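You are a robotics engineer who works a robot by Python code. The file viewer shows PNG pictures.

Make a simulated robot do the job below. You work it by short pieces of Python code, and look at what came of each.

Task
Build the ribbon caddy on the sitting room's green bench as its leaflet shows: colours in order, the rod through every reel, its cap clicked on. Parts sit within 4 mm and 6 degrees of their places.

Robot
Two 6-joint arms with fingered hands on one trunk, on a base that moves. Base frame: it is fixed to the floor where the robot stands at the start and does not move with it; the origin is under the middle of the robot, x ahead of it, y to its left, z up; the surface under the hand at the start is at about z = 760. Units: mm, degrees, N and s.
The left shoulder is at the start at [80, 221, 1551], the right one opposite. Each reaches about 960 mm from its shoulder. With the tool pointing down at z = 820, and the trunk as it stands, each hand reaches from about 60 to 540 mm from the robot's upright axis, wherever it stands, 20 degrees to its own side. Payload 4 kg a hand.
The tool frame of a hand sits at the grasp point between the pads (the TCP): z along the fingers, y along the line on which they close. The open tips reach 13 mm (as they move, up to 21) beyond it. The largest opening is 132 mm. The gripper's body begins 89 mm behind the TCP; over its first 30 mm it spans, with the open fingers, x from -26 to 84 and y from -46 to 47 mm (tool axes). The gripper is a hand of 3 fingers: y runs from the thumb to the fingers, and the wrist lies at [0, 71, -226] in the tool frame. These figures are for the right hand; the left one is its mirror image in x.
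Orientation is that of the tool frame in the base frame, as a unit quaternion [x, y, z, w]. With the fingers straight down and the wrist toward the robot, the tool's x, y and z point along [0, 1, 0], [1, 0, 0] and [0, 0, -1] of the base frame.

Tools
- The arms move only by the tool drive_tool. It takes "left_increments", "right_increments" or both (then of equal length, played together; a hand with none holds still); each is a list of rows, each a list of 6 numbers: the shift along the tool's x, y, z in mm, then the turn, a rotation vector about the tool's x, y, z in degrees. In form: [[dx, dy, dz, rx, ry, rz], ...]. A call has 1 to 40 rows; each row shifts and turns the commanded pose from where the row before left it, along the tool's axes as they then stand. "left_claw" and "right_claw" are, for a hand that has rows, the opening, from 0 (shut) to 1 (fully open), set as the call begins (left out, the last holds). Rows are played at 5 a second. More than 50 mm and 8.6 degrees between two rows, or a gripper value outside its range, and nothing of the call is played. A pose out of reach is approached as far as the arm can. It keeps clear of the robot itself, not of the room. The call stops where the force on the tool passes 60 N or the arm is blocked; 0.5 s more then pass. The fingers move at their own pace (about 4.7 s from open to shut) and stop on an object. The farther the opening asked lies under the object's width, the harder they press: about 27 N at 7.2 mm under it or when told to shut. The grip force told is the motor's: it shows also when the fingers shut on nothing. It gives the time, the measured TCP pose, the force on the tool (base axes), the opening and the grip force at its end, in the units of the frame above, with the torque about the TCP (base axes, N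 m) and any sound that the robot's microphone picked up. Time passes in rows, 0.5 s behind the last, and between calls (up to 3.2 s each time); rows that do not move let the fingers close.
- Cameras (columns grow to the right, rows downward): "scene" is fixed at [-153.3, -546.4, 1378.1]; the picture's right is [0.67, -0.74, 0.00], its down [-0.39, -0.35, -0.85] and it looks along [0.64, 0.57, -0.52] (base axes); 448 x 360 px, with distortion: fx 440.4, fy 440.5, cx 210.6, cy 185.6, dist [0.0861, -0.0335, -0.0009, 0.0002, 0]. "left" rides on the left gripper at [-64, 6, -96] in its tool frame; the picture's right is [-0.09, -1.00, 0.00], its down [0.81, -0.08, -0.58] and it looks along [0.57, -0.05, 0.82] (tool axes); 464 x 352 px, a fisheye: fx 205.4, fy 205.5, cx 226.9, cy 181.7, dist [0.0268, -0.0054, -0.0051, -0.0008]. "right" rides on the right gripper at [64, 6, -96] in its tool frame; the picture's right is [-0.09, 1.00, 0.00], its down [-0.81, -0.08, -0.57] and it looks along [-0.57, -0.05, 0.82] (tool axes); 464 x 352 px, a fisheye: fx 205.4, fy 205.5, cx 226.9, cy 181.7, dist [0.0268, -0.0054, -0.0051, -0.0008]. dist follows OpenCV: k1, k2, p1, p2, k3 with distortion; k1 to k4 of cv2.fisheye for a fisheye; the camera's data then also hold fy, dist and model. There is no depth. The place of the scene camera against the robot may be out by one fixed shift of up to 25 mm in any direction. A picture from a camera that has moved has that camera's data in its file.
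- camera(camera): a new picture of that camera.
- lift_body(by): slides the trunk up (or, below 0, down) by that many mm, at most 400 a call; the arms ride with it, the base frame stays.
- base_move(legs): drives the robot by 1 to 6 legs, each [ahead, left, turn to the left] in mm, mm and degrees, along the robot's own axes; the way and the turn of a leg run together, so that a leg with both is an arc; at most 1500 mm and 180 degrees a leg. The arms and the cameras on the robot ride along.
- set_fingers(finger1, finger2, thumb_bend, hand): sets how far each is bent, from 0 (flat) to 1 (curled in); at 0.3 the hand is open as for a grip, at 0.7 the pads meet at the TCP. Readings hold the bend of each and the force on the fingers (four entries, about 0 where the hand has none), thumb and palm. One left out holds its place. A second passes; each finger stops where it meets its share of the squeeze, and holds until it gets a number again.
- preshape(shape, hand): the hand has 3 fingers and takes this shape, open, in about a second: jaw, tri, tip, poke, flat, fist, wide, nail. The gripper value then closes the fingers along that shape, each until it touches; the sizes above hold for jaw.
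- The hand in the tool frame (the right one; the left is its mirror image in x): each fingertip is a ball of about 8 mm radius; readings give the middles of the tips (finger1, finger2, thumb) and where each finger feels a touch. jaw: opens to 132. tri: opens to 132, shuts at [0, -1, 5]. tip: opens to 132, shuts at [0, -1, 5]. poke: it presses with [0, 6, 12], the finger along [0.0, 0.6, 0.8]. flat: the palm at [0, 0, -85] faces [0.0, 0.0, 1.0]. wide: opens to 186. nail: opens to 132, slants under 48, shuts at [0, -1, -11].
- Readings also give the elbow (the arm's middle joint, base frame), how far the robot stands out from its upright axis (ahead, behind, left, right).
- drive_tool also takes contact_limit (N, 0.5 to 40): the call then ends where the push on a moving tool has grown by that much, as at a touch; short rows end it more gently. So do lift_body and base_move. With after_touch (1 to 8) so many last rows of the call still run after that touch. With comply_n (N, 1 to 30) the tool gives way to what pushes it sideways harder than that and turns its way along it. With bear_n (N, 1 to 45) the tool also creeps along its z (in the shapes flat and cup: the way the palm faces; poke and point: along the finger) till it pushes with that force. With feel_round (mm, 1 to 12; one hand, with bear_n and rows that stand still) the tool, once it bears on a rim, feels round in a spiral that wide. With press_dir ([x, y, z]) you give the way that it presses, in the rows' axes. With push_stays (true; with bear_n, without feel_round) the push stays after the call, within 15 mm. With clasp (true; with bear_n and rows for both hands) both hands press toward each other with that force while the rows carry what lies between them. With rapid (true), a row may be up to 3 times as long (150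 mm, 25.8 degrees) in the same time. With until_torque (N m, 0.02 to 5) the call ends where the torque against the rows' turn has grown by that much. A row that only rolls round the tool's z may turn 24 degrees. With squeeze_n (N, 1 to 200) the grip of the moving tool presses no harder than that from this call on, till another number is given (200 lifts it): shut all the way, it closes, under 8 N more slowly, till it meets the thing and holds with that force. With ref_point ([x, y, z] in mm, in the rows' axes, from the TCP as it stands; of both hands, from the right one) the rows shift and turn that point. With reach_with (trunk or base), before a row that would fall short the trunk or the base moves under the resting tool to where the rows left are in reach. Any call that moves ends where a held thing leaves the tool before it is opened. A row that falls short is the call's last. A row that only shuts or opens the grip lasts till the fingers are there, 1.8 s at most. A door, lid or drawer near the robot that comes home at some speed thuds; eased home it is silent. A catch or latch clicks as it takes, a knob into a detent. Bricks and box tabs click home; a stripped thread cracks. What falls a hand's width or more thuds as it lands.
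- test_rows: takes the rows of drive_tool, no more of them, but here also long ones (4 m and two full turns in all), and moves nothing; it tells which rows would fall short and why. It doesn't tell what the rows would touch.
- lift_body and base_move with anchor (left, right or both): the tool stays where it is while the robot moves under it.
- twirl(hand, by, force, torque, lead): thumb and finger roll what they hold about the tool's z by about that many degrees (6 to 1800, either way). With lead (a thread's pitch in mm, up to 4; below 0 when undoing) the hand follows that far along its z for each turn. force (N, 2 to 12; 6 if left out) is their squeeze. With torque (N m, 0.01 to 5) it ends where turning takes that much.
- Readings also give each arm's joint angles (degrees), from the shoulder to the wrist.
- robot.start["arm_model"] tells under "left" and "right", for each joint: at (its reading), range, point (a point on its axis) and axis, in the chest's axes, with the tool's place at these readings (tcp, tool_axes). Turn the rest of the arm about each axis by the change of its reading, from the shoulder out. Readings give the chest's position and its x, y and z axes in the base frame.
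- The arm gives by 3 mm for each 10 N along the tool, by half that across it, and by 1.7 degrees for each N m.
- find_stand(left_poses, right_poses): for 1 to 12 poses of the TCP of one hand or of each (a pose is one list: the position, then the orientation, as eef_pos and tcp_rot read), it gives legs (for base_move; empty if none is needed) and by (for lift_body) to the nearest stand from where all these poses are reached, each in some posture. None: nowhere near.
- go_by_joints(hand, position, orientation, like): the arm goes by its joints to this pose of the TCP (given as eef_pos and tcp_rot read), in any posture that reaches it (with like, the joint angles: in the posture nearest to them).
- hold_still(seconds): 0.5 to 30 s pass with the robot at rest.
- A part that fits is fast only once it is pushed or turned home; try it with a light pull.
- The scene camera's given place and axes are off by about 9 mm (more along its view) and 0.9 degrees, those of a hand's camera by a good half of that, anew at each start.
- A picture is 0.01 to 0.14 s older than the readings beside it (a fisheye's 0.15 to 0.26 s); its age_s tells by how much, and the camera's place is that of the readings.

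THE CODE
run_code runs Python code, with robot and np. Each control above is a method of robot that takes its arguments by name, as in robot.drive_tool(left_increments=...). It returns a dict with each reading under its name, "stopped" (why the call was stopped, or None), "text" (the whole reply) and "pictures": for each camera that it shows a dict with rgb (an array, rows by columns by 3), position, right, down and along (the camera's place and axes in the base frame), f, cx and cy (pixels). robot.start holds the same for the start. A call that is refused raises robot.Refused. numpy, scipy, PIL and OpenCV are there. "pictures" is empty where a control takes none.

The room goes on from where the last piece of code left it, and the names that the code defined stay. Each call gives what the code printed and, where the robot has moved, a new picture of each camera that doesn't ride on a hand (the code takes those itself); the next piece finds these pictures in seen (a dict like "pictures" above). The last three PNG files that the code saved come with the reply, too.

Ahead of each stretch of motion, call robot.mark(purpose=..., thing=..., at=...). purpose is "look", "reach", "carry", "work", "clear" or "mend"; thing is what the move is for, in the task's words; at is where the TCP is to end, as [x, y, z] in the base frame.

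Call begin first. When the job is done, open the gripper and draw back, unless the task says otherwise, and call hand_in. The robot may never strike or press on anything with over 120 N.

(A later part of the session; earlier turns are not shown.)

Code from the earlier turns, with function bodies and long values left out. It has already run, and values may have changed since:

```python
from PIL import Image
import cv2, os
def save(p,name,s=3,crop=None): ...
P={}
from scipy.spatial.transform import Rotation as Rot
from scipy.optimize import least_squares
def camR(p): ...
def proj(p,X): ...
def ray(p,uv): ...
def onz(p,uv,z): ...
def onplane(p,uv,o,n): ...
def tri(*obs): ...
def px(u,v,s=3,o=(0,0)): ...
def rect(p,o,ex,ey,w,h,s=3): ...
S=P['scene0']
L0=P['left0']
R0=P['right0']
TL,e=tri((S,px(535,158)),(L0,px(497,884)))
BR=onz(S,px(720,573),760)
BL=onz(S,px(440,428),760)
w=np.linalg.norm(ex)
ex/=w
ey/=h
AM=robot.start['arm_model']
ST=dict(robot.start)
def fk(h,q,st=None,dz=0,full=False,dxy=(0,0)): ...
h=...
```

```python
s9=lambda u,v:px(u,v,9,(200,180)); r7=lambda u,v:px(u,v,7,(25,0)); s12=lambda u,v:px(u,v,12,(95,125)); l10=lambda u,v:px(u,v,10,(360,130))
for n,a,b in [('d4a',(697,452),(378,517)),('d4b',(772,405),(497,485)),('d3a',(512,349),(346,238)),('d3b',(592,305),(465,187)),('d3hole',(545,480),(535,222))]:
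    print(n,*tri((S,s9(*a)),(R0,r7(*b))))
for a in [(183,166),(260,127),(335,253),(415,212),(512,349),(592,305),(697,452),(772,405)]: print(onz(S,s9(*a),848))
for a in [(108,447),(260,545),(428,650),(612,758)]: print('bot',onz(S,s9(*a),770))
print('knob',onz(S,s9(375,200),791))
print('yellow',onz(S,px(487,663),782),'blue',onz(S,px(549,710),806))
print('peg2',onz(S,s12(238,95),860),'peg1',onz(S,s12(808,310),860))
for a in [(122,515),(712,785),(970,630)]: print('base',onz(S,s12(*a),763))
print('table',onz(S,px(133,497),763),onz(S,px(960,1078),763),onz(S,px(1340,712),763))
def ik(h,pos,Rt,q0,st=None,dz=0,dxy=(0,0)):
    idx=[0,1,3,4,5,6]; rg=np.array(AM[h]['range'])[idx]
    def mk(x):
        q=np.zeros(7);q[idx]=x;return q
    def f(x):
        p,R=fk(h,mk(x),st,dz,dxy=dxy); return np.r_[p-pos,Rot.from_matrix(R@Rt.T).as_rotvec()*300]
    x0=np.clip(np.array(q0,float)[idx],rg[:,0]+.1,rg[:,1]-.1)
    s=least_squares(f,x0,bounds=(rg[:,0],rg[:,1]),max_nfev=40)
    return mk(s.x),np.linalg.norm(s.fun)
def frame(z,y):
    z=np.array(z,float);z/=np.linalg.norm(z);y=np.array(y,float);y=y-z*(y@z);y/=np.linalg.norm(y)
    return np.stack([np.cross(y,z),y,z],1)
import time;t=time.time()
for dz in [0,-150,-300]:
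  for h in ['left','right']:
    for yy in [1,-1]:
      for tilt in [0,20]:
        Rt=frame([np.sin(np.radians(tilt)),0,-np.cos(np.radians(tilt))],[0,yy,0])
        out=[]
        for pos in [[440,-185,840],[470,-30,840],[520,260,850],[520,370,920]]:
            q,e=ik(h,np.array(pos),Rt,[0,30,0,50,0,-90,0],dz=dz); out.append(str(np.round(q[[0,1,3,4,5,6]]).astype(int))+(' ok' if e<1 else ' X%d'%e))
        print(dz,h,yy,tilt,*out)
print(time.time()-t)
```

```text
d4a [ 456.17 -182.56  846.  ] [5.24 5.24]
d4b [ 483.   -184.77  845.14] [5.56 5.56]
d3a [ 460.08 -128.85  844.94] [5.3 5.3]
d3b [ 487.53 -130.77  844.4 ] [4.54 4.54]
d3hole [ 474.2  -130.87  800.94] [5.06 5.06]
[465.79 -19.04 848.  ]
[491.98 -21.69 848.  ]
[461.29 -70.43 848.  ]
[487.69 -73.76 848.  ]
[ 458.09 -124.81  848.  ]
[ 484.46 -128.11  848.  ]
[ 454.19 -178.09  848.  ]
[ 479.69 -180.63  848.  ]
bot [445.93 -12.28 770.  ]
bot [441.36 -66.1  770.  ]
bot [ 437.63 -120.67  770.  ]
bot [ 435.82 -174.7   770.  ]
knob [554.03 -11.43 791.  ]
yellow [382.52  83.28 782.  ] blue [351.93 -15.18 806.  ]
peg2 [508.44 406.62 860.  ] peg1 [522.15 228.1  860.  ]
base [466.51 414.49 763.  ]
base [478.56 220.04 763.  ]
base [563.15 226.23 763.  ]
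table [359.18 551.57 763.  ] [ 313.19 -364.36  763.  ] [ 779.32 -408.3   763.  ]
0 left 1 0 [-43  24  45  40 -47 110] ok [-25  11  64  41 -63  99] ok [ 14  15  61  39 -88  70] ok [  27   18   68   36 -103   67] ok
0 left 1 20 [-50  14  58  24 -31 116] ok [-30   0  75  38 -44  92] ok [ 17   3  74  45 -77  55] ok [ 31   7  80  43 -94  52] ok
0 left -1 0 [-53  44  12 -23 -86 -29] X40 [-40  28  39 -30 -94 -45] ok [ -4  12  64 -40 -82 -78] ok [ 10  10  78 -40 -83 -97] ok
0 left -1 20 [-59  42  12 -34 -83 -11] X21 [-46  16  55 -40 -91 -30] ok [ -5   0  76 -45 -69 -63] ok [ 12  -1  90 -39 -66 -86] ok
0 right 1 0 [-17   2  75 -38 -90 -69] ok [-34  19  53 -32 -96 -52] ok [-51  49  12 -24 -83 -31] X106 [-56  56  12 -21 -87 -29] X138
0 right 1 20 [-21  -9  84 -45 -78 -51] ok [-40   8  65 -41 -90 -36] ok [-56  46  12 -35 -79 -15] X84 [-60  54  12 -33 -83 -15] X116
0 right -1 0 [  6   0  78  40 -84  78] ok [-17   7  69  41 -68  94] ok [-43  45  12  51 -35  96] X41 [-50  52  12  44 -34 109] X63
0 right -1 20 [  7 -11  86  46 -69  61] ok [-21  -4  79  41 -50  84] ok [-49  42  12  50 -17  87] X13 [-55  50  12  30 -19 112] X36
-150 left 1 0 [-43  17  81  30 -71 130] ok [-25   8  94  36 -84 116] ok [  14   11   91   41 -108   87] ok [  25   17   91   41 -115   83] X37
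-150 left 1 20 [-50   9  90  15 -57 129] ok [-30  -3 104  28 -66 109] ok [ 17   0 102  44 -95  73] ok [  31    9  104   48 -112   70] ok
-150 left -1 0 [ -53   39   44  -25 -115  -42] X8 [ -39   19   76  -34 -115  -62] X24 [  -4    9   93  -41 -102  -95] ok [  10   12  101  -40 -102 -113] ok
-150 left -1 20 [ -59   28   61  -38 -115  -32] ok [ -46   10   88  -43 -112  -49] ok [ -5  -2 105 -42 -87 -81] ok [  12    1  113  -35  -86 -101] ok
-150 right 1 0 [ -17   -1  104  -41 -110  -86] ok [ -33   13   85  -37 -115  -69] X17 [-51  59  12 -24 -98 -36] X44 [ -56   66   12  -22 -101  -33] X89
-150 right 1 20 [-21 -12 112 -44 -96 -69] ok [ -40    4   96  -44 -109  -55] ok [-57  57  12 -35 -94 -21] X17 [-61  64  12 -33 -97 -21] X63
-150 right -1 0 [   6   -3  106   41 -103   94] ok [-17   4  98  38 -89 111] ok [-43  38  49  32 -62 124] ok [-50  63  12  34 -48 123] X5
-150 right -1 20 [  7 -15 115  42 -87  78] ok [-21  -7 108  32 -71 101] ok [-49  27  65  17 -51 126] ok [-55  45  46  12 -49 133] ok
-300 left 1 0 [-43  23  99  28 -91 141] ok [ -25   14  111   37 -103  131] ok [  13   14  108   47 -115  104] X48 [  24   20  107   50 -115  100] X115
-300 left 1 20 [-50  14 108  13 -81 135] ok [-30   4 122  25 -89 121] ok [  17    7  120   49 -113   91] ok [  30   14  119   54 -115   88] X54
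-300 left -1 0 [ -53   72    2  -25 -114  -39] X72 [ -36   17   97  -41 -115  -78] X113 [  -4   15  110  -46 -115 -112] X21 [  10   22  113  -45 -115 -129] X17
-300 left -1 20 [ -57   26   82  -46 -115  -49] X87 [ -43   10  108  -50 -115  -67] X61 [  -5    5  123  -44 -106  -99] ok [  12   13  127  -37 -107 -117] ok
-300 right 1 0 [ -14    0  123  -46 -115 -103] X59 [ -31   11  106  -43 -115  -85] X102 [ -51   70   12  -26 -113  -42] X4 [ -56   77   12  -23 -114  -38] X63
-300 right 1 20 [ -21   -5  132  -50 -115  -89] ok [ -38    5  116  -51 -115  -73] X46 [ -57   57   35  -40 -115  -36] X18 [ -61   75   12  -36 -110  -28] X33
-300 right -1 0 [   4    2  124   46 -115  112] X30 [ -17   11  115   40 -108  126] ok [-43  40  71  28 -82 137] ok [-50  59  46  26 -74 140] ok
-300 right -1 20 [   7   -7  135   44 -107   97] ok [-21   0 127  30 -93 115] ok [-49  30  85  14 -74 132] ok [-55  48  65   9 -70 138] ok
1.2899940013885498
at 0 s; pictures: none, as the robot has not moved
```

```python
from scipy.spatial.transform import Slerp
from scipy.ndimage import gaussian_filter1d, map_coordinates, gaussian_filter
def pose(h,st=None):
    st=st or ST
    return np.array(st[h+'_eef_pos'],float),Rot.from_quat(st[h+'_tcp_rot']).as_matrix()
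CMD={h:pose(h) for h in ['left','right']}
LOG=[]
def upd(r):
    for k,v in r.items():
        if k!='pictures': ST[k]=v
    LOG.append({k:v for k,v in r.items() if k!='pictures'})
    return r
def Rz(a): return Rot.from_euler('z',a,degrees=True).as_matrix()
def Rx(a): return Rot.from_euler('x',a,degrees=True).as_matrix()
def Ry(a): return Rot.from_euler('y',a,degrees=True).as_matrix()
D0=frame([0,0,-1],[1,0,0])
def down(yaw,pitch=0,roll=0): return Rz(yaw)@D0@Rx(-pitch)@Ry(roll)
def plan(start,wps,v=35,w=6.5,blend=0.8,n=None):
    ps=[np.array(start[0],float)];Rs=[start[1]];T=[0]
    for wp in wps:
        p=np.array(wp[0],float);R=wp[1] if len(wp)>1 and wp[1] is not None else Rs[-1]; vv=wp[2] if len(wp)>2 else v
        d=max(np.linalg.norm(p-ps[-1])/vv,np.degrees(Rot.from_matrix(Rs[-1].T@R).magnitude())/w,1e-3)
        ps.append(p);Rs.append(R);T.append(T[-1]+d)
    T=np.array(T);dt=.02;pad=2.5*blend;t=np.arange(-pad,T[-1]+pad+dt,dt);tc=np.clip(t,0,T[-1])
    Pp=np.stack([np.interp(tc,T,np.array(ps)[:,k]) for k in range(3)],1)
    Q=Slerp(T,Rot.from_matrix(np.array(Rs)))(tc).as_quat()
    for i in range(1,len(Q)):
        if Q[i]@Q[i-1]<0:Q[i]*=-1
    if blend>0:
        Pp=gaussian_filter1d(Pp,blend/dt,axis=0,mode='nearest',truncate=2.5);Q=gaussian_filter1d(Q,blend/dt,axis=0,mode='nearest',truncate=2.5)
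    a,b=-1.2*blend,T[-1]+1.2*blend
    n=n or max(1,int(np.ceil(b-a)));out=[]
    for k in range(1,n+1):
        i=min(len(t)-1,int(round((a+(b-a)*k/n+pad)/dt)));out.append((Pp[i],Rot.from_quat(Q[i]).as_matrix()))
    out[-1]=(ps[-1],Rs[-1]);return out
def torows(start,poses):
    p,R=start;rows=[]
    for p2,R2 in poses:
        rows.append([float(x) for x in np.r_[R.T@(p2-p),np.degrees(Rot.from_matrix(R.T@R2).as_rotvec())]]);p,R=p2,R2
    return rows
def report(h,r=None):
    p,R=pose(h);cp,cR=CMD[h]
    print(h,'t',ST['clock'],'pos',p,'err',p-cp,'rerr',np.degrees(Rot.from_matrix(R@cR.T).as_rotvec()),'F',ST[h+'_wrist_force'],'T',ST[h+'_ft_torque'],'w',ST[h+'_grip_width'],'g',ST[h+'_grasp_force'],'ff',ST[h+'_finger forces'],'stop',ST['stopped'])
    if r is not None:
        for l in r['text'].split('\n'):
            if not l.startswith(('clock','left_','right_','trunk t','robot x','stands','chest')) or 'touch' in l or 'mean' in l: print('   >',l)
def go(h,wps,claw=None,v=35,w=6.5,blend=.8,still=0,test=False,n=None,quiet=False,**kw):
    ps=plan(CMD[h],wps,v,w,blend,n);rows=torows(CMD[h],ps)+[[0.]*6]*still
    if test:
        print(len(rows),robot.test_rows(**{h+'_increments':rows})['text']);return ps
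    a={h+'_increments':rows}
    if claw is not None:a[h+'_claw']=float(claw)
    r=upd(robot.drive_tool(**a,**kw))
    CMD[h]=ps[-1]
    if not quiet: report(h,r)
    if r['stopped'] or any(k in kw for k in('comply_n','bear_n')): CMD[h]=pose(h)
    return r
def snap(c,name):
    r=robot.camera(camera=c);p=dict(r['pictures'][c]);p['cam']=c;p['st']=dict(ST);P[name]=p;return p
for c in ['scene','left','right']: P[c+'0']['cam']=c;P[c+'0']['st']=dict(ST)
robot.mark(purpose='reach',thing='first divider',at=[479,-20,840])
wp=[([690,218,1045],down(0,28)),([585,200,1020],down(22,12))]
go('left',wp,test=True)
r=go('left',wp)
print(r['pictures'].keys())
save(snap('left','L1'),'a.png')
```

```text
8 left hand would fall short: row 4, 5, 6, 7, 8 (row 4: joint 5 at its end (1 is at the shoulder); short by 25.0 mm and 5.0 degrees; no clear posture reaches the last pose from here; it does with the base 450.0 mm ahead and 0.0 to the left; it does with the tool turned by [11.0, -28.0, 0.0] degrees about the base axes; with reach_with the robot looks for a place from which the rows are in reach)
left fingertips at the last pose, as now bent (base frame): [[655.0, 217.0, 1031.0], [646.0, 240.0, 1031.0], [515.0, 174.0, 1001.0]]
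left t 2.0 pos [ 678.1  216.9 1038. ] err [93.1 16.9 18. ] rerr [  2.54 -13.57 -18.64] F [-0.6, -0.4, 0.4] T [0.0, -0.03, 0.0] w 132.0 g 0.1 ff [0.0, 0.0, 0.0, 0.0, 0.0, 0.0] stop None
   > left hand out of reach, approached as far as the arm can: row 4 (row 4: joint 5 at its end (1 is at the shoulder); short by 25.0 mm and 5.0 degrees)
   > left joints allow a turn about the tool's z of: [180.0, -170.0]
dict_keys([])
at 2 s; pictures: scene, a.png
```

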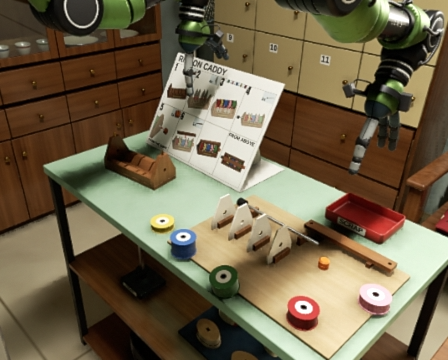

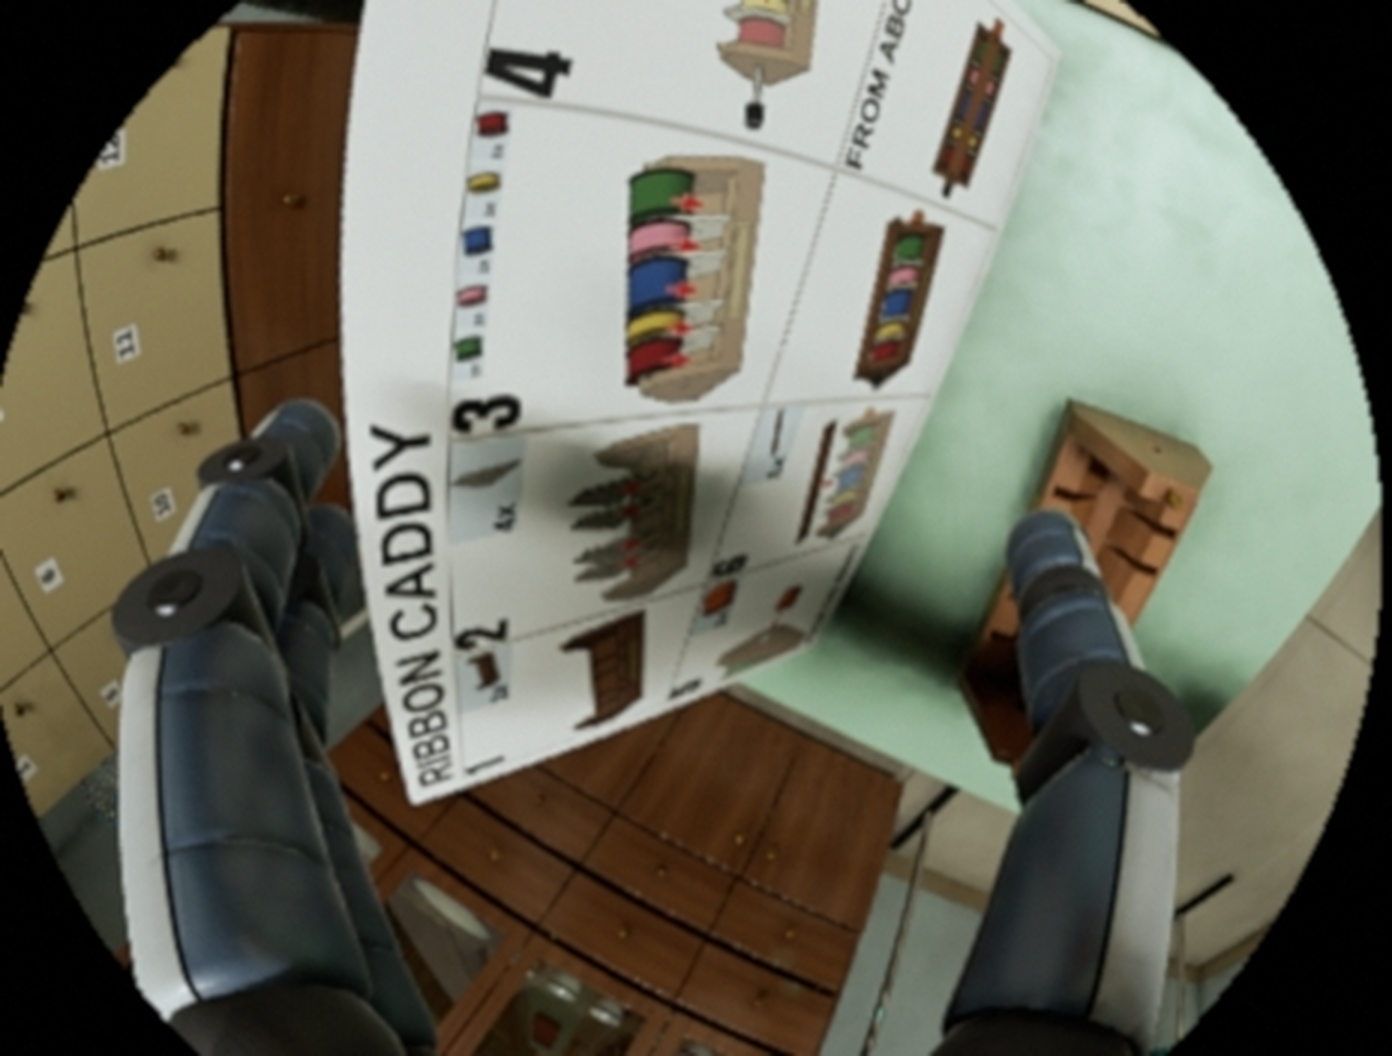

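```python
CMD['left']=pose('left')
print(robot.test_rows(left_increments=[[0]*6]))
print(pose('left')[0]+np.array(ST['left_fingertips'])@pose('left')[1].T, ST['chest position'])
def chk(h,wps,start=None,q=None,dz=0,dxy=(0,0),show=True,**k):
    ps=plan(start or CMD[h],wps,**k);q=ST[h+'_joint angles'] if q is None else q;Q=[];E=[]
    for p,R in ps:
        q,e=ik(h,p,R,q,dz=dz,dxy=dxy);Q.append(q);E.append(e)
        if show: print(np.round(p),np.round(q[[0,1,3,4,5,6]]),'' if e<1 else 'X%d'%e)
    if not show: print('min',np.round(np.min(Q,0)),'max',np.round(np.max(Q,0)),'err',round(max(E)))
    return q
def go(h,wps,claw=None,v=35,w=6.5,blend=.8,still=0,test=False,n=None,quiet=False,**kw):
    ps=plan(CMD[h],wps,v,w,blend,n);rows=torows(CMD[h],ps)+[[0.]*6]*still
    tx=robot.test_rows(**{h+'_increments':rows})['text']
    if test: print(len(rows),tx);return ps
    if 'fall short' in tx: raise Exception(tx)
    a={h+'_increments':rows}
    if claw is not None:a[h+'_claw']=float(claw)
    r=upd(robot.drive_tool(**a,**kw))
    CMD[h]=ps[-1]
    if not quiet: report(h,r)
    if r['stopped'] or 'out of reach' in r['text'] or any(k in kw for k in('comply_n','bear_n')): CMD[h]=pose(h)
    return r
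wp=[([590,215,985],down(35,24)),([520,120,950],down(65,8)),([479,-20,900],down(84,0))]
chk('left',wp);go('left',wp,test=True);
```

```text
{'stopped': None, 'text': 'every row is in reach\nleft fingertips at the last pose, as now bent (base frame): [[745.0, 208.0, 1067.0], [744.0, 232.0, 1066.0], [610.0, 212.0, 1003.0]]', 'every row is in reach': '', 'left fingertips at the last pose, as now bent (base frame)': [[745.0, 208.0, 1067.0], [744.0, 232.0, 1066.0], [610.0, 212.0, 1003.0]], 'pictures': {}}
[[ 747.54  208.81 1065.64]
 [ 746.25  233.38 1065.48]
 [ 612.08  212.88 1001.56]] [6.0, -0.3, 1551.9]
[ 673.  217. 1035.] [  -1.   29.   72.    2. -115.    6.] 
[ 660.  217. 1027.] [  -1.   27.   74.    3. -115.   12.] 
[ 643.  216. 1017.] [  -1.   24.   76.    5. -115.   19.] 
[ 626.  216. 1007.] [  -2.   22.   78.    7. -114.   26.] 
[608. 215. 996.] [  -2.   19.   80.    9. -113.   33.] 
[592. 210. 987.] [  -3.   17.   82.   11. -112.   40.] 
[578. 198. 979.] [  -4.   16.   82.   14. -111.   47.] 
[565. 181. 972.] [  -5.   16.   82.   18. -110.   55.] 
[552. 163. 966.] [  -6.   15.   82.   22. -109.   62.] 
[539. 145. 959.] [  -7.   14.   82.   26. -107.   69.] 
[526. 126. 952.] [  -8.   13.   82.   30. -104.   75.] 
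[516. 102. 944.] [ -10.   12.   82.   32. -100.   81.] 
[506.  72. 933.] [-13.  11.  81.  35. -94.  86.] 
[497.  42. 922.] [-16.  10.  79.  36. -89.  91.] 
[488.  12. 912.] [-19.  10.  78.  38. -83.  96.] 
[482. -10. 904.] [-22.  10.  76.  39. -78.  99.] 
[479. -20. 900.] [-23.  10.  76.  39. -76. 100.] 
17 every row is in reach
left fingertips at the last pose, as now bent (base frame): [[497.0, 52.0, 895.0], [473.0, 54.0, 895.0], [469.0, -95.0, 896.0]]
at 2 s; pictures: scene
```

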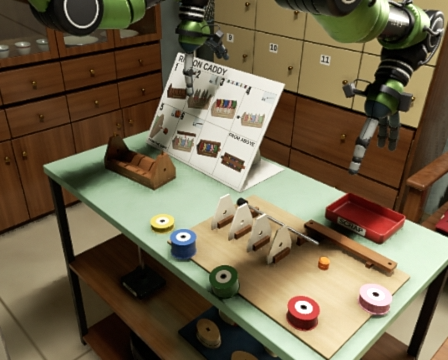

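```python
def sync(h,show=True):
    rng=np.random.default_rng(1);rows=[];obs=[]
    for k in range(9):
        d=rng.normal(size=3);d*=1500/np.linalg.norm(d) if k<6 else 20
        if k<6 and k%2: d=-np.array(rows[-1][:3])+rng.normal(size=3)
        row=[float(x) for x in np.r_[d,rng.normal(size=3)*60]]
        r=robot.test_rows(**{h+'_increments':[row]})
        key=[x for x in r if 'fingertips at the last' in x][0];rows.append(row);obs.append(r[key])
    p0,R0_=pose(h);ft=np.array(ST[h+'_fingertips'])
    def f(x):
        R=Rot.from_rotvec(x[3:6]).as_matrix()@R0_;F=ft+x[6:].reshape(3,3)
        return np.concatenate([(p0+x[:3]+R@row[:3]+F@(R@Rot.from_rotvec(np.radians(row[3:])).as_matrix()).T-o).ravel() for row,o in zip(rows,obs)]+[x[6:]*.5])
    s=least_squares(f,np.zeros(15));CMD[h]=(p0+s.x[:3],Rot.from_rotvec(s.x[3:6]).as_matrix()@R0_)
    if show:print('sync',s.x[:3],np.degrees(s.x[3:6]),'rms',s.fun.std())
t=time.time();sync('left');print(time.time()-t)
if np.linalg.norm(CMD['left'][0]-pose('left')[0])>6: CMD['left']=pose('left')
go('left',[([590,215,985],down(35,24)),([572,195,975],down(43,20))],claw=.6)
save(snap('left','L2'),'a.png')
go('left',[([520,120,950],down(65,8))],claw=.3)
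save(snap('left','L3'),'b.png')
go('left',[([479,-20,900],down(84,0))],claw=.22)
save(snap('left','L4'),'c.png')
print(ST['left_fingertips'])
```

```text
sync [-2.16 -0.87  0.85] [ 0.09 -0.07  0.03] rms 0.274250685792906
9.331004619598389
left t 4.3 pos [571.1 194.1 975.1] err [-0.9 -0.9  0.1] rerr [ 0.22 -0.04 -0.17] F [0.6, -0.2, 0.2] T [-0.02, 0.04, 0.01] w 78.9 g 0.1 ff [0.0, 0.0, 0.0, 0.1, 0.0, 0.0] stop None
   > left joints allow a turn about the tool's z of: [10.0, -120.0]
left t 5.9 pos [519.3 121.  951.2] err [-0.7  1.   1.2] rerr [ 0.21 -0.04 -0.  ] F [-0.2, 0.1, 0.0] T [0.03, -0.02, -0.01] w 38.8 g 0.1 ff [0.1, 0.0, 0.0, 0.0, 0.0, 0.0] stop None
   > left joints allow a turn about the tool's z of: [20.0, -90.0]
left t 7.9 pos [480.5 -20.7 901. ] err [ 1.5 -0.7  1. ] rerr [ 0.12  0.11 -0.31] F [0.7, -0.4, 0.0] T [-0.01, 0.0, -0.01] w 29.2 g 0.1 ff [0.0, 0.1, 0.0, 0.0, 0.0, 0.0] stop None
   > left joints allow a turn about the tool's z of: [90.0, -60.0]
[[-11.7, 21.4, 5.6], [12.1, 22.1, 4.6], [0.0, -23.3, 4.1]]
at 8 s; pictures: scene, a.png, b.png, c.png
```

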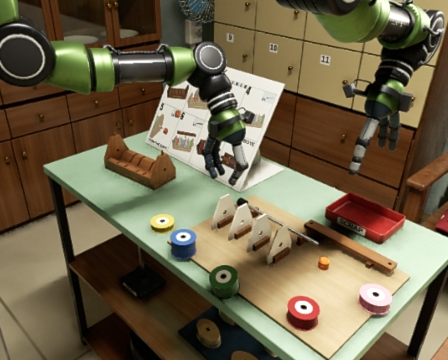

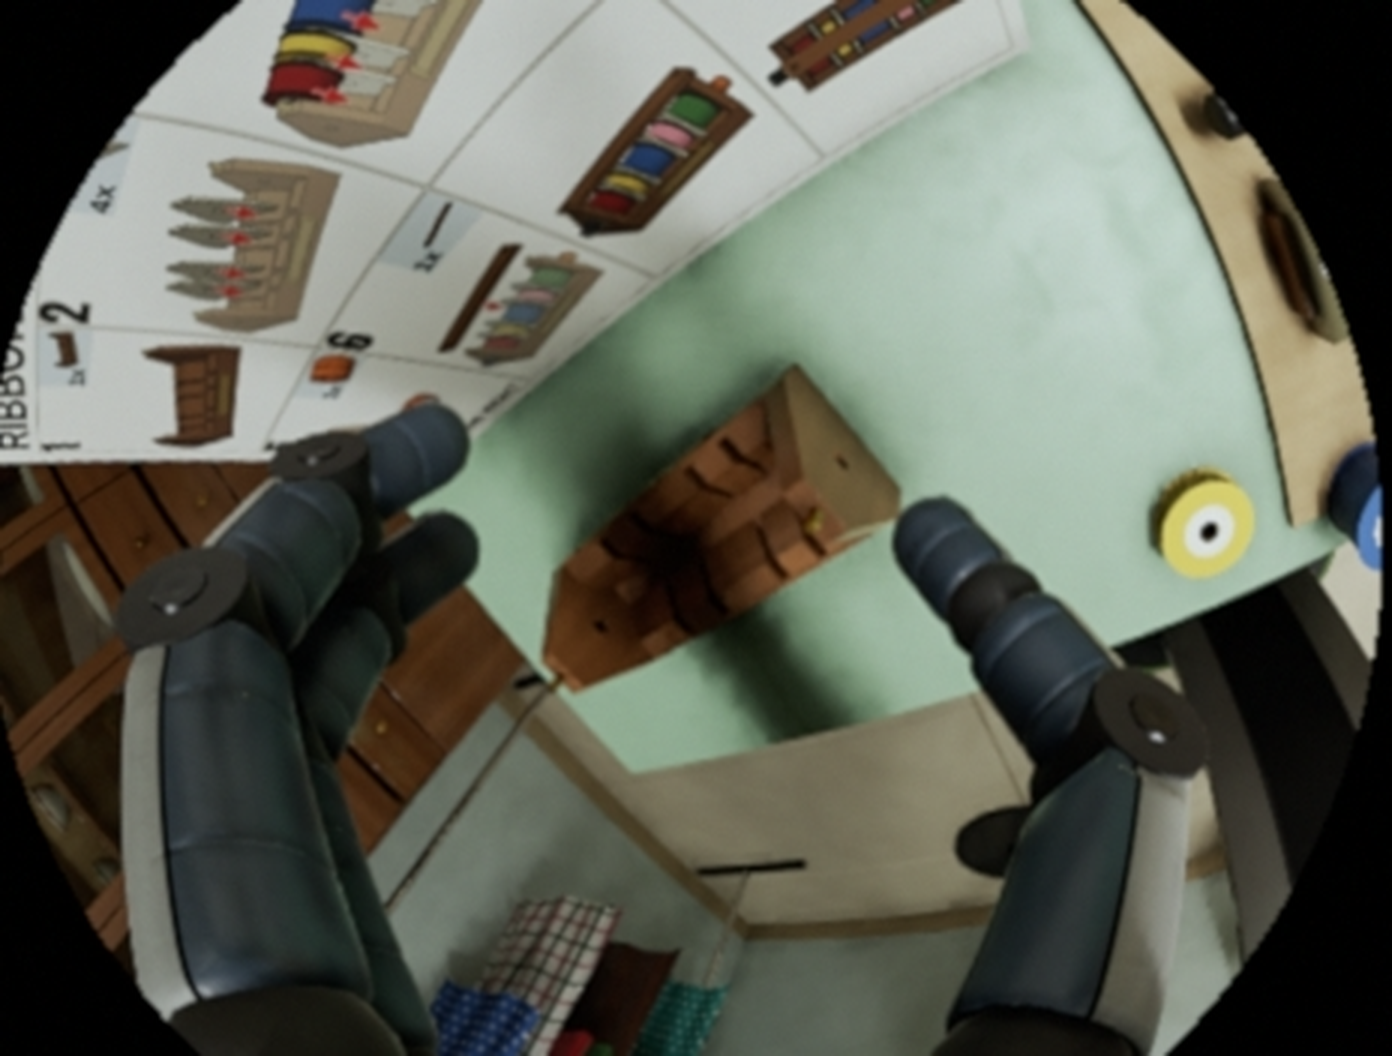

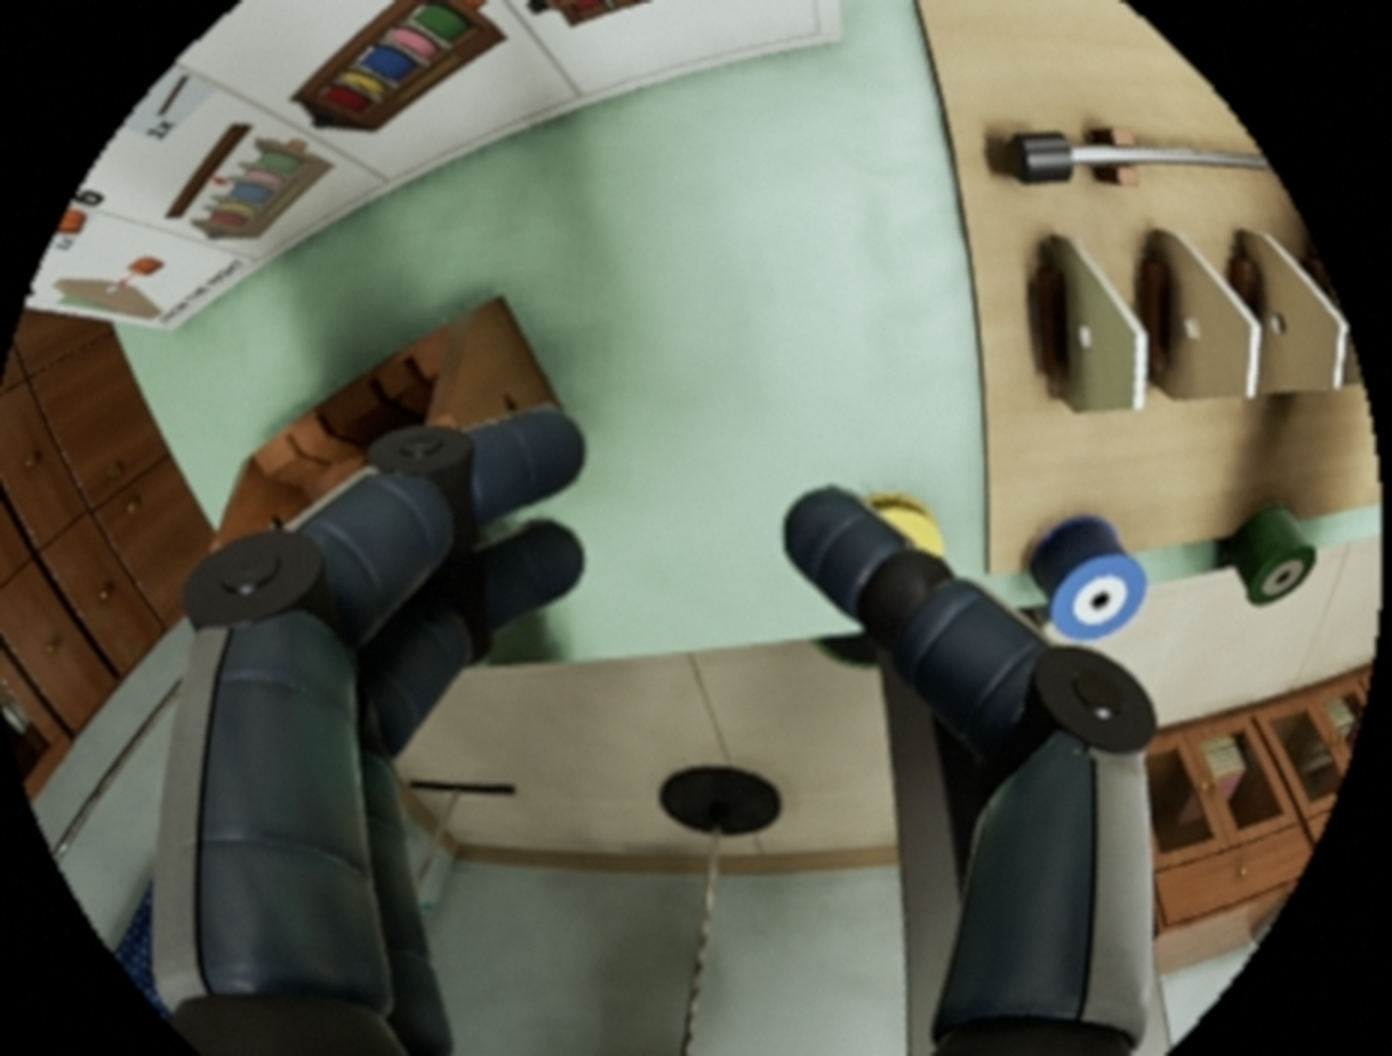

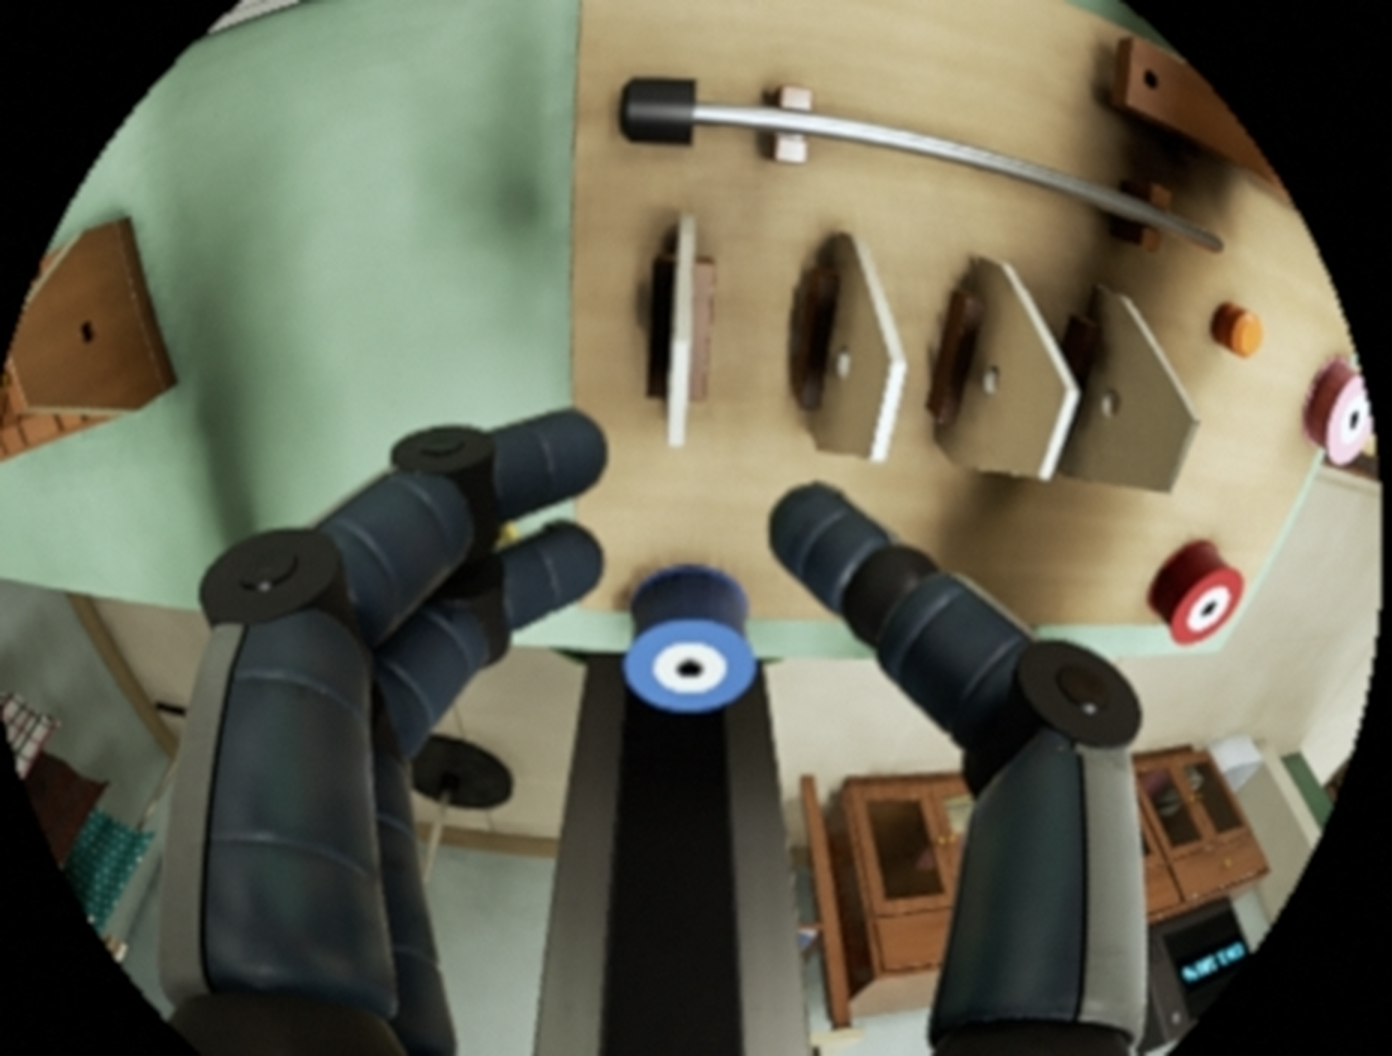

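```python
OBS={
'scene0':dict(hole=s12(838,537),fb=s12(970,630),nb=s12(712,785),red=px(911,921),pink=px(1127,883),green=px(670,829),blue=px(549,710),yellow=px(487,663),cap=s9(1118,722),h1=s9(1003,385),h2=px(1169,790),rodtip=s9(1068,577),mat=px(1229,832),mat2=px(983,1073),TL=px(535,158),tc=px(133,497),
  d1a=s9(183,164),d1b=s9(260,125),d2a=s9(335,253),d2b=s9(415,212),d3a=s9(512,349),d3b=s9(592,305),d4a=s9(697,452),d4b=s9(772,405)),
'right0':dict(red=r7(368,1072),pink=r7(850,1264),green=r7(87,572),cap=r7(825,797),h1=r7(1160,330),h2=r7(1222,1172),rodtip=r7(933,612),mat=px(648,532),mat2=px(252,538),d4a=r7(378,517),d4b=r7(497,485),d3a=r7(346,238),d3b=r7(465,187)),
'left0':dict(hole=l10(670,323),fb=l10(360,135),nb=l10(770,300),TL=px(497,884)),
'L1':dict(hole=px(1158,450),fb=px(1070,399),TL=px(414,803)),
'L2':dict(hole=px(842,462),fb=px(795,364),nb=px(900,492),yellow=px(1209,531),mat3=px(1293,526),tc=px(634,772),BR=px(1028,50),g1=px(822,156),g2=px(655,274),g3=px(428,187)),
'L3':dict(fb=px(502,295),hole=px(511,402),blue=px(1099,599),green=px(1283,578),mat3=px(988,573),BR=px(840,40),g1=px(578,93),g2=px(387,179),d1b=px(1140,333),d1a=px(1138,408),d2b=px(1254,323),d2a=px(1252,396),d3b=px(1342,325),d3a=px(1337,386)),
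'L4':dict(hole=px(87,331),fb=px(128,217),nb=px(177,383),blue=px(689,668),red=px(1208,608),pink=px(1354,419),d1b=px(680,342),d1a=px(676,444),d2b=px(898,366),d2a=px(877,460),d3b=px(1073,393),d3a=px(1046,478),d4b=px(1196,420),d4a=px(1168,490),h1=px(1150,78),rodtip=px(1222,246),cap=px(1245,333))}
HE={c:np.zeros(6) for c in['scene','left','right']}
def adj(p,he=None,dv=None):
    he=HE[p['cam']] if he is None else he
    U,_,Vt=np.linalg.svd(camR(p));R=U@Vt
    q=dict(p);pos=p['position']+R@he[:3];R=R@Rot.from_rotvec(np.radians(he[3:6])).as_matrix()
    if dv is not None: pos=pos+dv[:3];R=Rot.from_rotvec(np.radians(dv[3:6])).as_matrix()@R
    q['position']=pos;q['right'],q['down'],q['along']=R.T;return q
def ba(OBS):
    names=sorted({n for o in OBS.values() for n in o if sum(n in o2 for o2 in OBS.values())>1})
    X0=np.array([tri(*[(adj(P[v]),OBS[v][n]) for v in OBS if n in OBS[v]])[0] for n in names]);cs=list(HE);vs=list(OBS)
    def f(x,det=False):
        he=x[:18].reshape(3,6);dv=x[18:18+6*len(vs)].reshape(-1,6);X=x[18+6*len(vs):].reshape(-1,3);r=[]
        for i,v in enumerate(vs):
            ns=[n for n in OBS[v] if n in names]
            e=proj(adj(P[v],he[cs.index(P[v]['cam'])],dv[i]),X[[names.index(n) for n in ns]])-np.array([OBS[v][n] for n in ns]);r.append(e.ravel()/.4)
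            if det:print(v,dv[i],{n:round(float(np.linalg.norm(k)),1) for n,k in zip(ns,e)})
        r+=[he[0]/[15,15,15,.9,.9,.9],he[1]/[3,3,4,.4,.4,.4],he[2]/[3,3,4,.4,.4,.4],(dv/[.5,.5,.5,.1,.1,.1]).ravel()]
        return np.concatenate(r)
    s=least_squares(f,np.r_[np.concatenate([HE[c] for c in cs]),np.zeros(6*len(vs)),X0.ravel()],loss='soft_l1',f_scale=2);f(s.x,True)
    sd=np.sqrt(np.diag(np.linalg.inv(s.jac.T@s.jac)))
    for i,c in enumerate(cs):HE[c]=s.x[6*i:6*i+6];print(c,HE[c],sd[6*i:6*i+6])
    return dict(zip(names,s.x[18+6*len(vs):].reshape(-1,3)))
PT=ba(OBS)
for n in PT:print(n,PT[n])
def overlay(p,name,lines=(),pts=(),balls=(),s=3,crop=None,gain=1):
    crop=crop or (0,0,p['rgb'].shape[1],p['rgb'].shape[0]);crop=tuple(int(c) for c in crop)
    a=(255*(np.array(p['rgb'])/255.)**(1/gain)).astype('uint8')
    im=Image.fromarray(a).crop(crop);im=np.array(im.resize((int(im.width*s),int(im.height*s)),Image.BICUBIC))
    T=lambda X:np.round(((proj(p,X)-crop[:2]+.5)*s-.5)*16).astype(np.int32)
    for l in lines:
        l=np.array(l,float);X=np.concatenate([np.linspace(l[i],l[i+1],8) for i in range(len(l)-1)]);cv2.polylines(im,[T(X)],False,(0,255,255),1,cv2.LINE_AA,4)
    for X in pts: cv2.circle(im,tuple(int(k) for k in T(X)),40,(255,0,255),1,cv2.LINE_AA,4)
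    for c,r in balls:
        d=c-p['position'];F=frame(d,[.3,.5,.1]);t=np.linspace(0,2*np.pi,40);cv2.polylines(im,[T(c+r*(np.outer(np.cos(t),F[:,0])+np.outer(np.sin(t),F[:,1])))],False,(255,255,0),1,cv2.LINE_AA,4)
    if name:Image.fromarray(im).save(name)
    return im
def tips(p,h=None):
    h=h or p['cam'];o,R=pose(h,p['st']);return [(o+R@np.array(f),8) for f in p['st'][h+'_fingertips']]
overlay(adj(P['L4']),'a.png',pts=PT.values(),balls=tips(P['L4']),s=7,crop=(130,50,330,230),gain=1.5);
p=snap('scene','S4');overlay(adj(p),'b.png',balls=tips(p,'left')+tips(p,'right'),s=6,crop=(180,60,420,220),gain=1.3);
for v in ['left0','L1','L2','L3','L4']:
    o,R=pose('left',P[v]['st']);print(R.T@(P[v]['position']-o),(R.T@camR(P[v])).ravel()*100, o-fk('left',P[v]['st']['left_joint angles'],P[v]['st'])[0])
```

```text
scene0 [-0.   -0.01 -0.01  0.   -0.01  0.  ] {'hole': 0.3, 'fb': 0.0, 'nb': 0.4, 'red': 0.1, 'pink': 0.1, 'green': 0.0, 'blue': 0.1, 'yellow': 0.3, 'cap': 0.2, 'h1': 0.1, 'h2': 0.2, 'rodtip': 0.5, 'mat': 0.5, 'mat2': 0.2, 'TL': 0.1, 'tc': 0.2, 'd1a': 0.2, 'd1b': 0.2, 'd2a': 0.7, 'd2b': 0.3, 'd3a': 0.3, 'd3b': 0.3, 'd4a': 0.3, 'd4b': 0.4}
right0 [ 0.07  0.1   0.01  0.01 -0.    0.02] {'red': 0.1, 'pink': 0.3, 'green': 0.1, 'cap': 0.3, 'h1': 0.2, 'h2': 0.2, 'rodtip': 0.9, 'mat': 0.5, 'mat2': 0.3, 'd4a': 0.7, 'd4b': 0.3, 'd3a': 0.2, 'd3b': 0.4}
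left0 [-0.46 -0.14  0.26 -0.    0.14  0.04] {'hole': 0.3, 'fb': 0.4, 'nb': 0.2, 'TL': 0.1}
L1 [-0.01  0.01 -0.18 -0.02  0.01  0.01] {'hole': 0.4, 'fb': 0.4, 'TL': 0.1}
L2 [ 1.05  0.19 -0.05  0.04 -0.16 -0.08] {'hole': 0.4, 'fb': 0.4, 'nb': 0.4, 'yellow': 0.2, 'mat3': 0.1, 'tc': 0.2, 'BR': 0.1, 'g1': 0.1, 'g2': 0.3}
L3 [ 0.09  0.51 -0.69  0.17 -0.06 -0.09] {'fb': 0.2, 'hole': 0.2, 'blue': 0.2, 'green': 0.1, 'mat3': 0.1, 'BR': 0.1, 'g1': 0.1, 'g2': 0.3, 'd1b': 0.1, 'd1a': 0.4, 'd2b': 1.1, 'd2a': 0.6, 'd3b': 0.4, 'd3a': 0.3}
L4 [-0.5  -0.75  0.65 -0.13  0.07  0.09] {'hole': 0.5, 'fb': 0.3, 'nb': 0.1, 'blue': 0.2, 'red': 0.2, 'pink': 0.3, 'd1b': 0.1, 'd1a': 0.2, 'd2b': 0.5, 'd2a': 0.3, 'd3b': 0.1, 'd3a': 0.2, 'd4b': 0.1, 'd4a': 0.6, 'h1': 0.1, 'rodtip': 0.4, 'cap': 0.3}
scene [ 7.62 14.43 -2.25  0.91 -0.1  -0.56] [5.18 4.27 8.4  0.24 0.27 0.26]
left [ 0.39 -1.35  6.04  0.54 -0.11 -0.22] [1.37 2.05 2.57 0.22 0.23 0.19]
right [ 2.48 -3.3  -5.25  0.2   0.23 -0.26] [1.78 2.24 2.88 0.28 0.26 0.28]
BR [625.24  42.5  762.96]
TL [ 798.59  439.26 1026.32]
blue [353.52 -23.24 809.04]
cap [ 510.75 -265.71  787.93]
d1a [473.38 -20.29 846.73]
d1b [500.71 -21.85 847.09]
d2a [469.33 -73.87 847.52]
d2b [496.11 -75.94 846.68]
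d3a [ 465.37 -128.56  846.99]
d3b [ 492.2  -130.01  846.86]
d4a [ 461.9  -181.93  846.55]
d4b [ 487.98 -184.05  846.01]
fb [566.82 222.83 767.69]
g1 [635.6  149.99 780.3 ]
g2 [641.77 245.33 783.94]
green [ 325.61 -158.59  802.02]
h1 [ 598.1  -182.99  794.38]
h2 [ 584.27 -365.33  793.03]
hole [523.88 218.88 810.36]
mat [ 605.03 -402.67  767.17]
mat2 [ 322.95 -380.26  771.37]
mat3 [368.33  31.34 786.7 ]
nb [481.81 216.79 766.64]
pink [ 484.82 -382.35  793.48]
red [ 364.77 -307.57  798.55]
rodtip [ 544.45 -231.96  792.53]
tc [360.04 545.52 766.01]
yellow [387.83  78.84 781.89]
[-63.5    3.75 -95.05] [ -9.29  81.44  57.27 -99.57  -7.59  -5.37  -0.03 -57.53  81.8 ] [ 4.18 -0.97 -3.6 ]
[-65.35   4.26 -94.92] [ -9.16  81.52  57.2  -99.58  -7.47  -5.29  -0.04 -57.44  81.85] [ 4.49  0.12 -2.95]
[-63.3    6.12 -96.04] [ -9.3   81.42  57.31 -99.56  -7.5   -5.51  -0.19 -57.58  81.77] [ 3.85 -0.76 -1.58]
[-64.32   4.03 -97.29] [ -9.15  81.59  57.1  -99.58  -7.44  -5.34  -0.12 -57.35  81.92] [ 3.68  0.05 -1.4 ]
[-63.31   5.39 -94.72] [ -9.35  81.45  57.25 -99.57  -7.81  -5.18   0.24 -57.48  81.82] [ 5.12 -0.91 -0.48]
at 8 s; pictures: a.png, b.png
```

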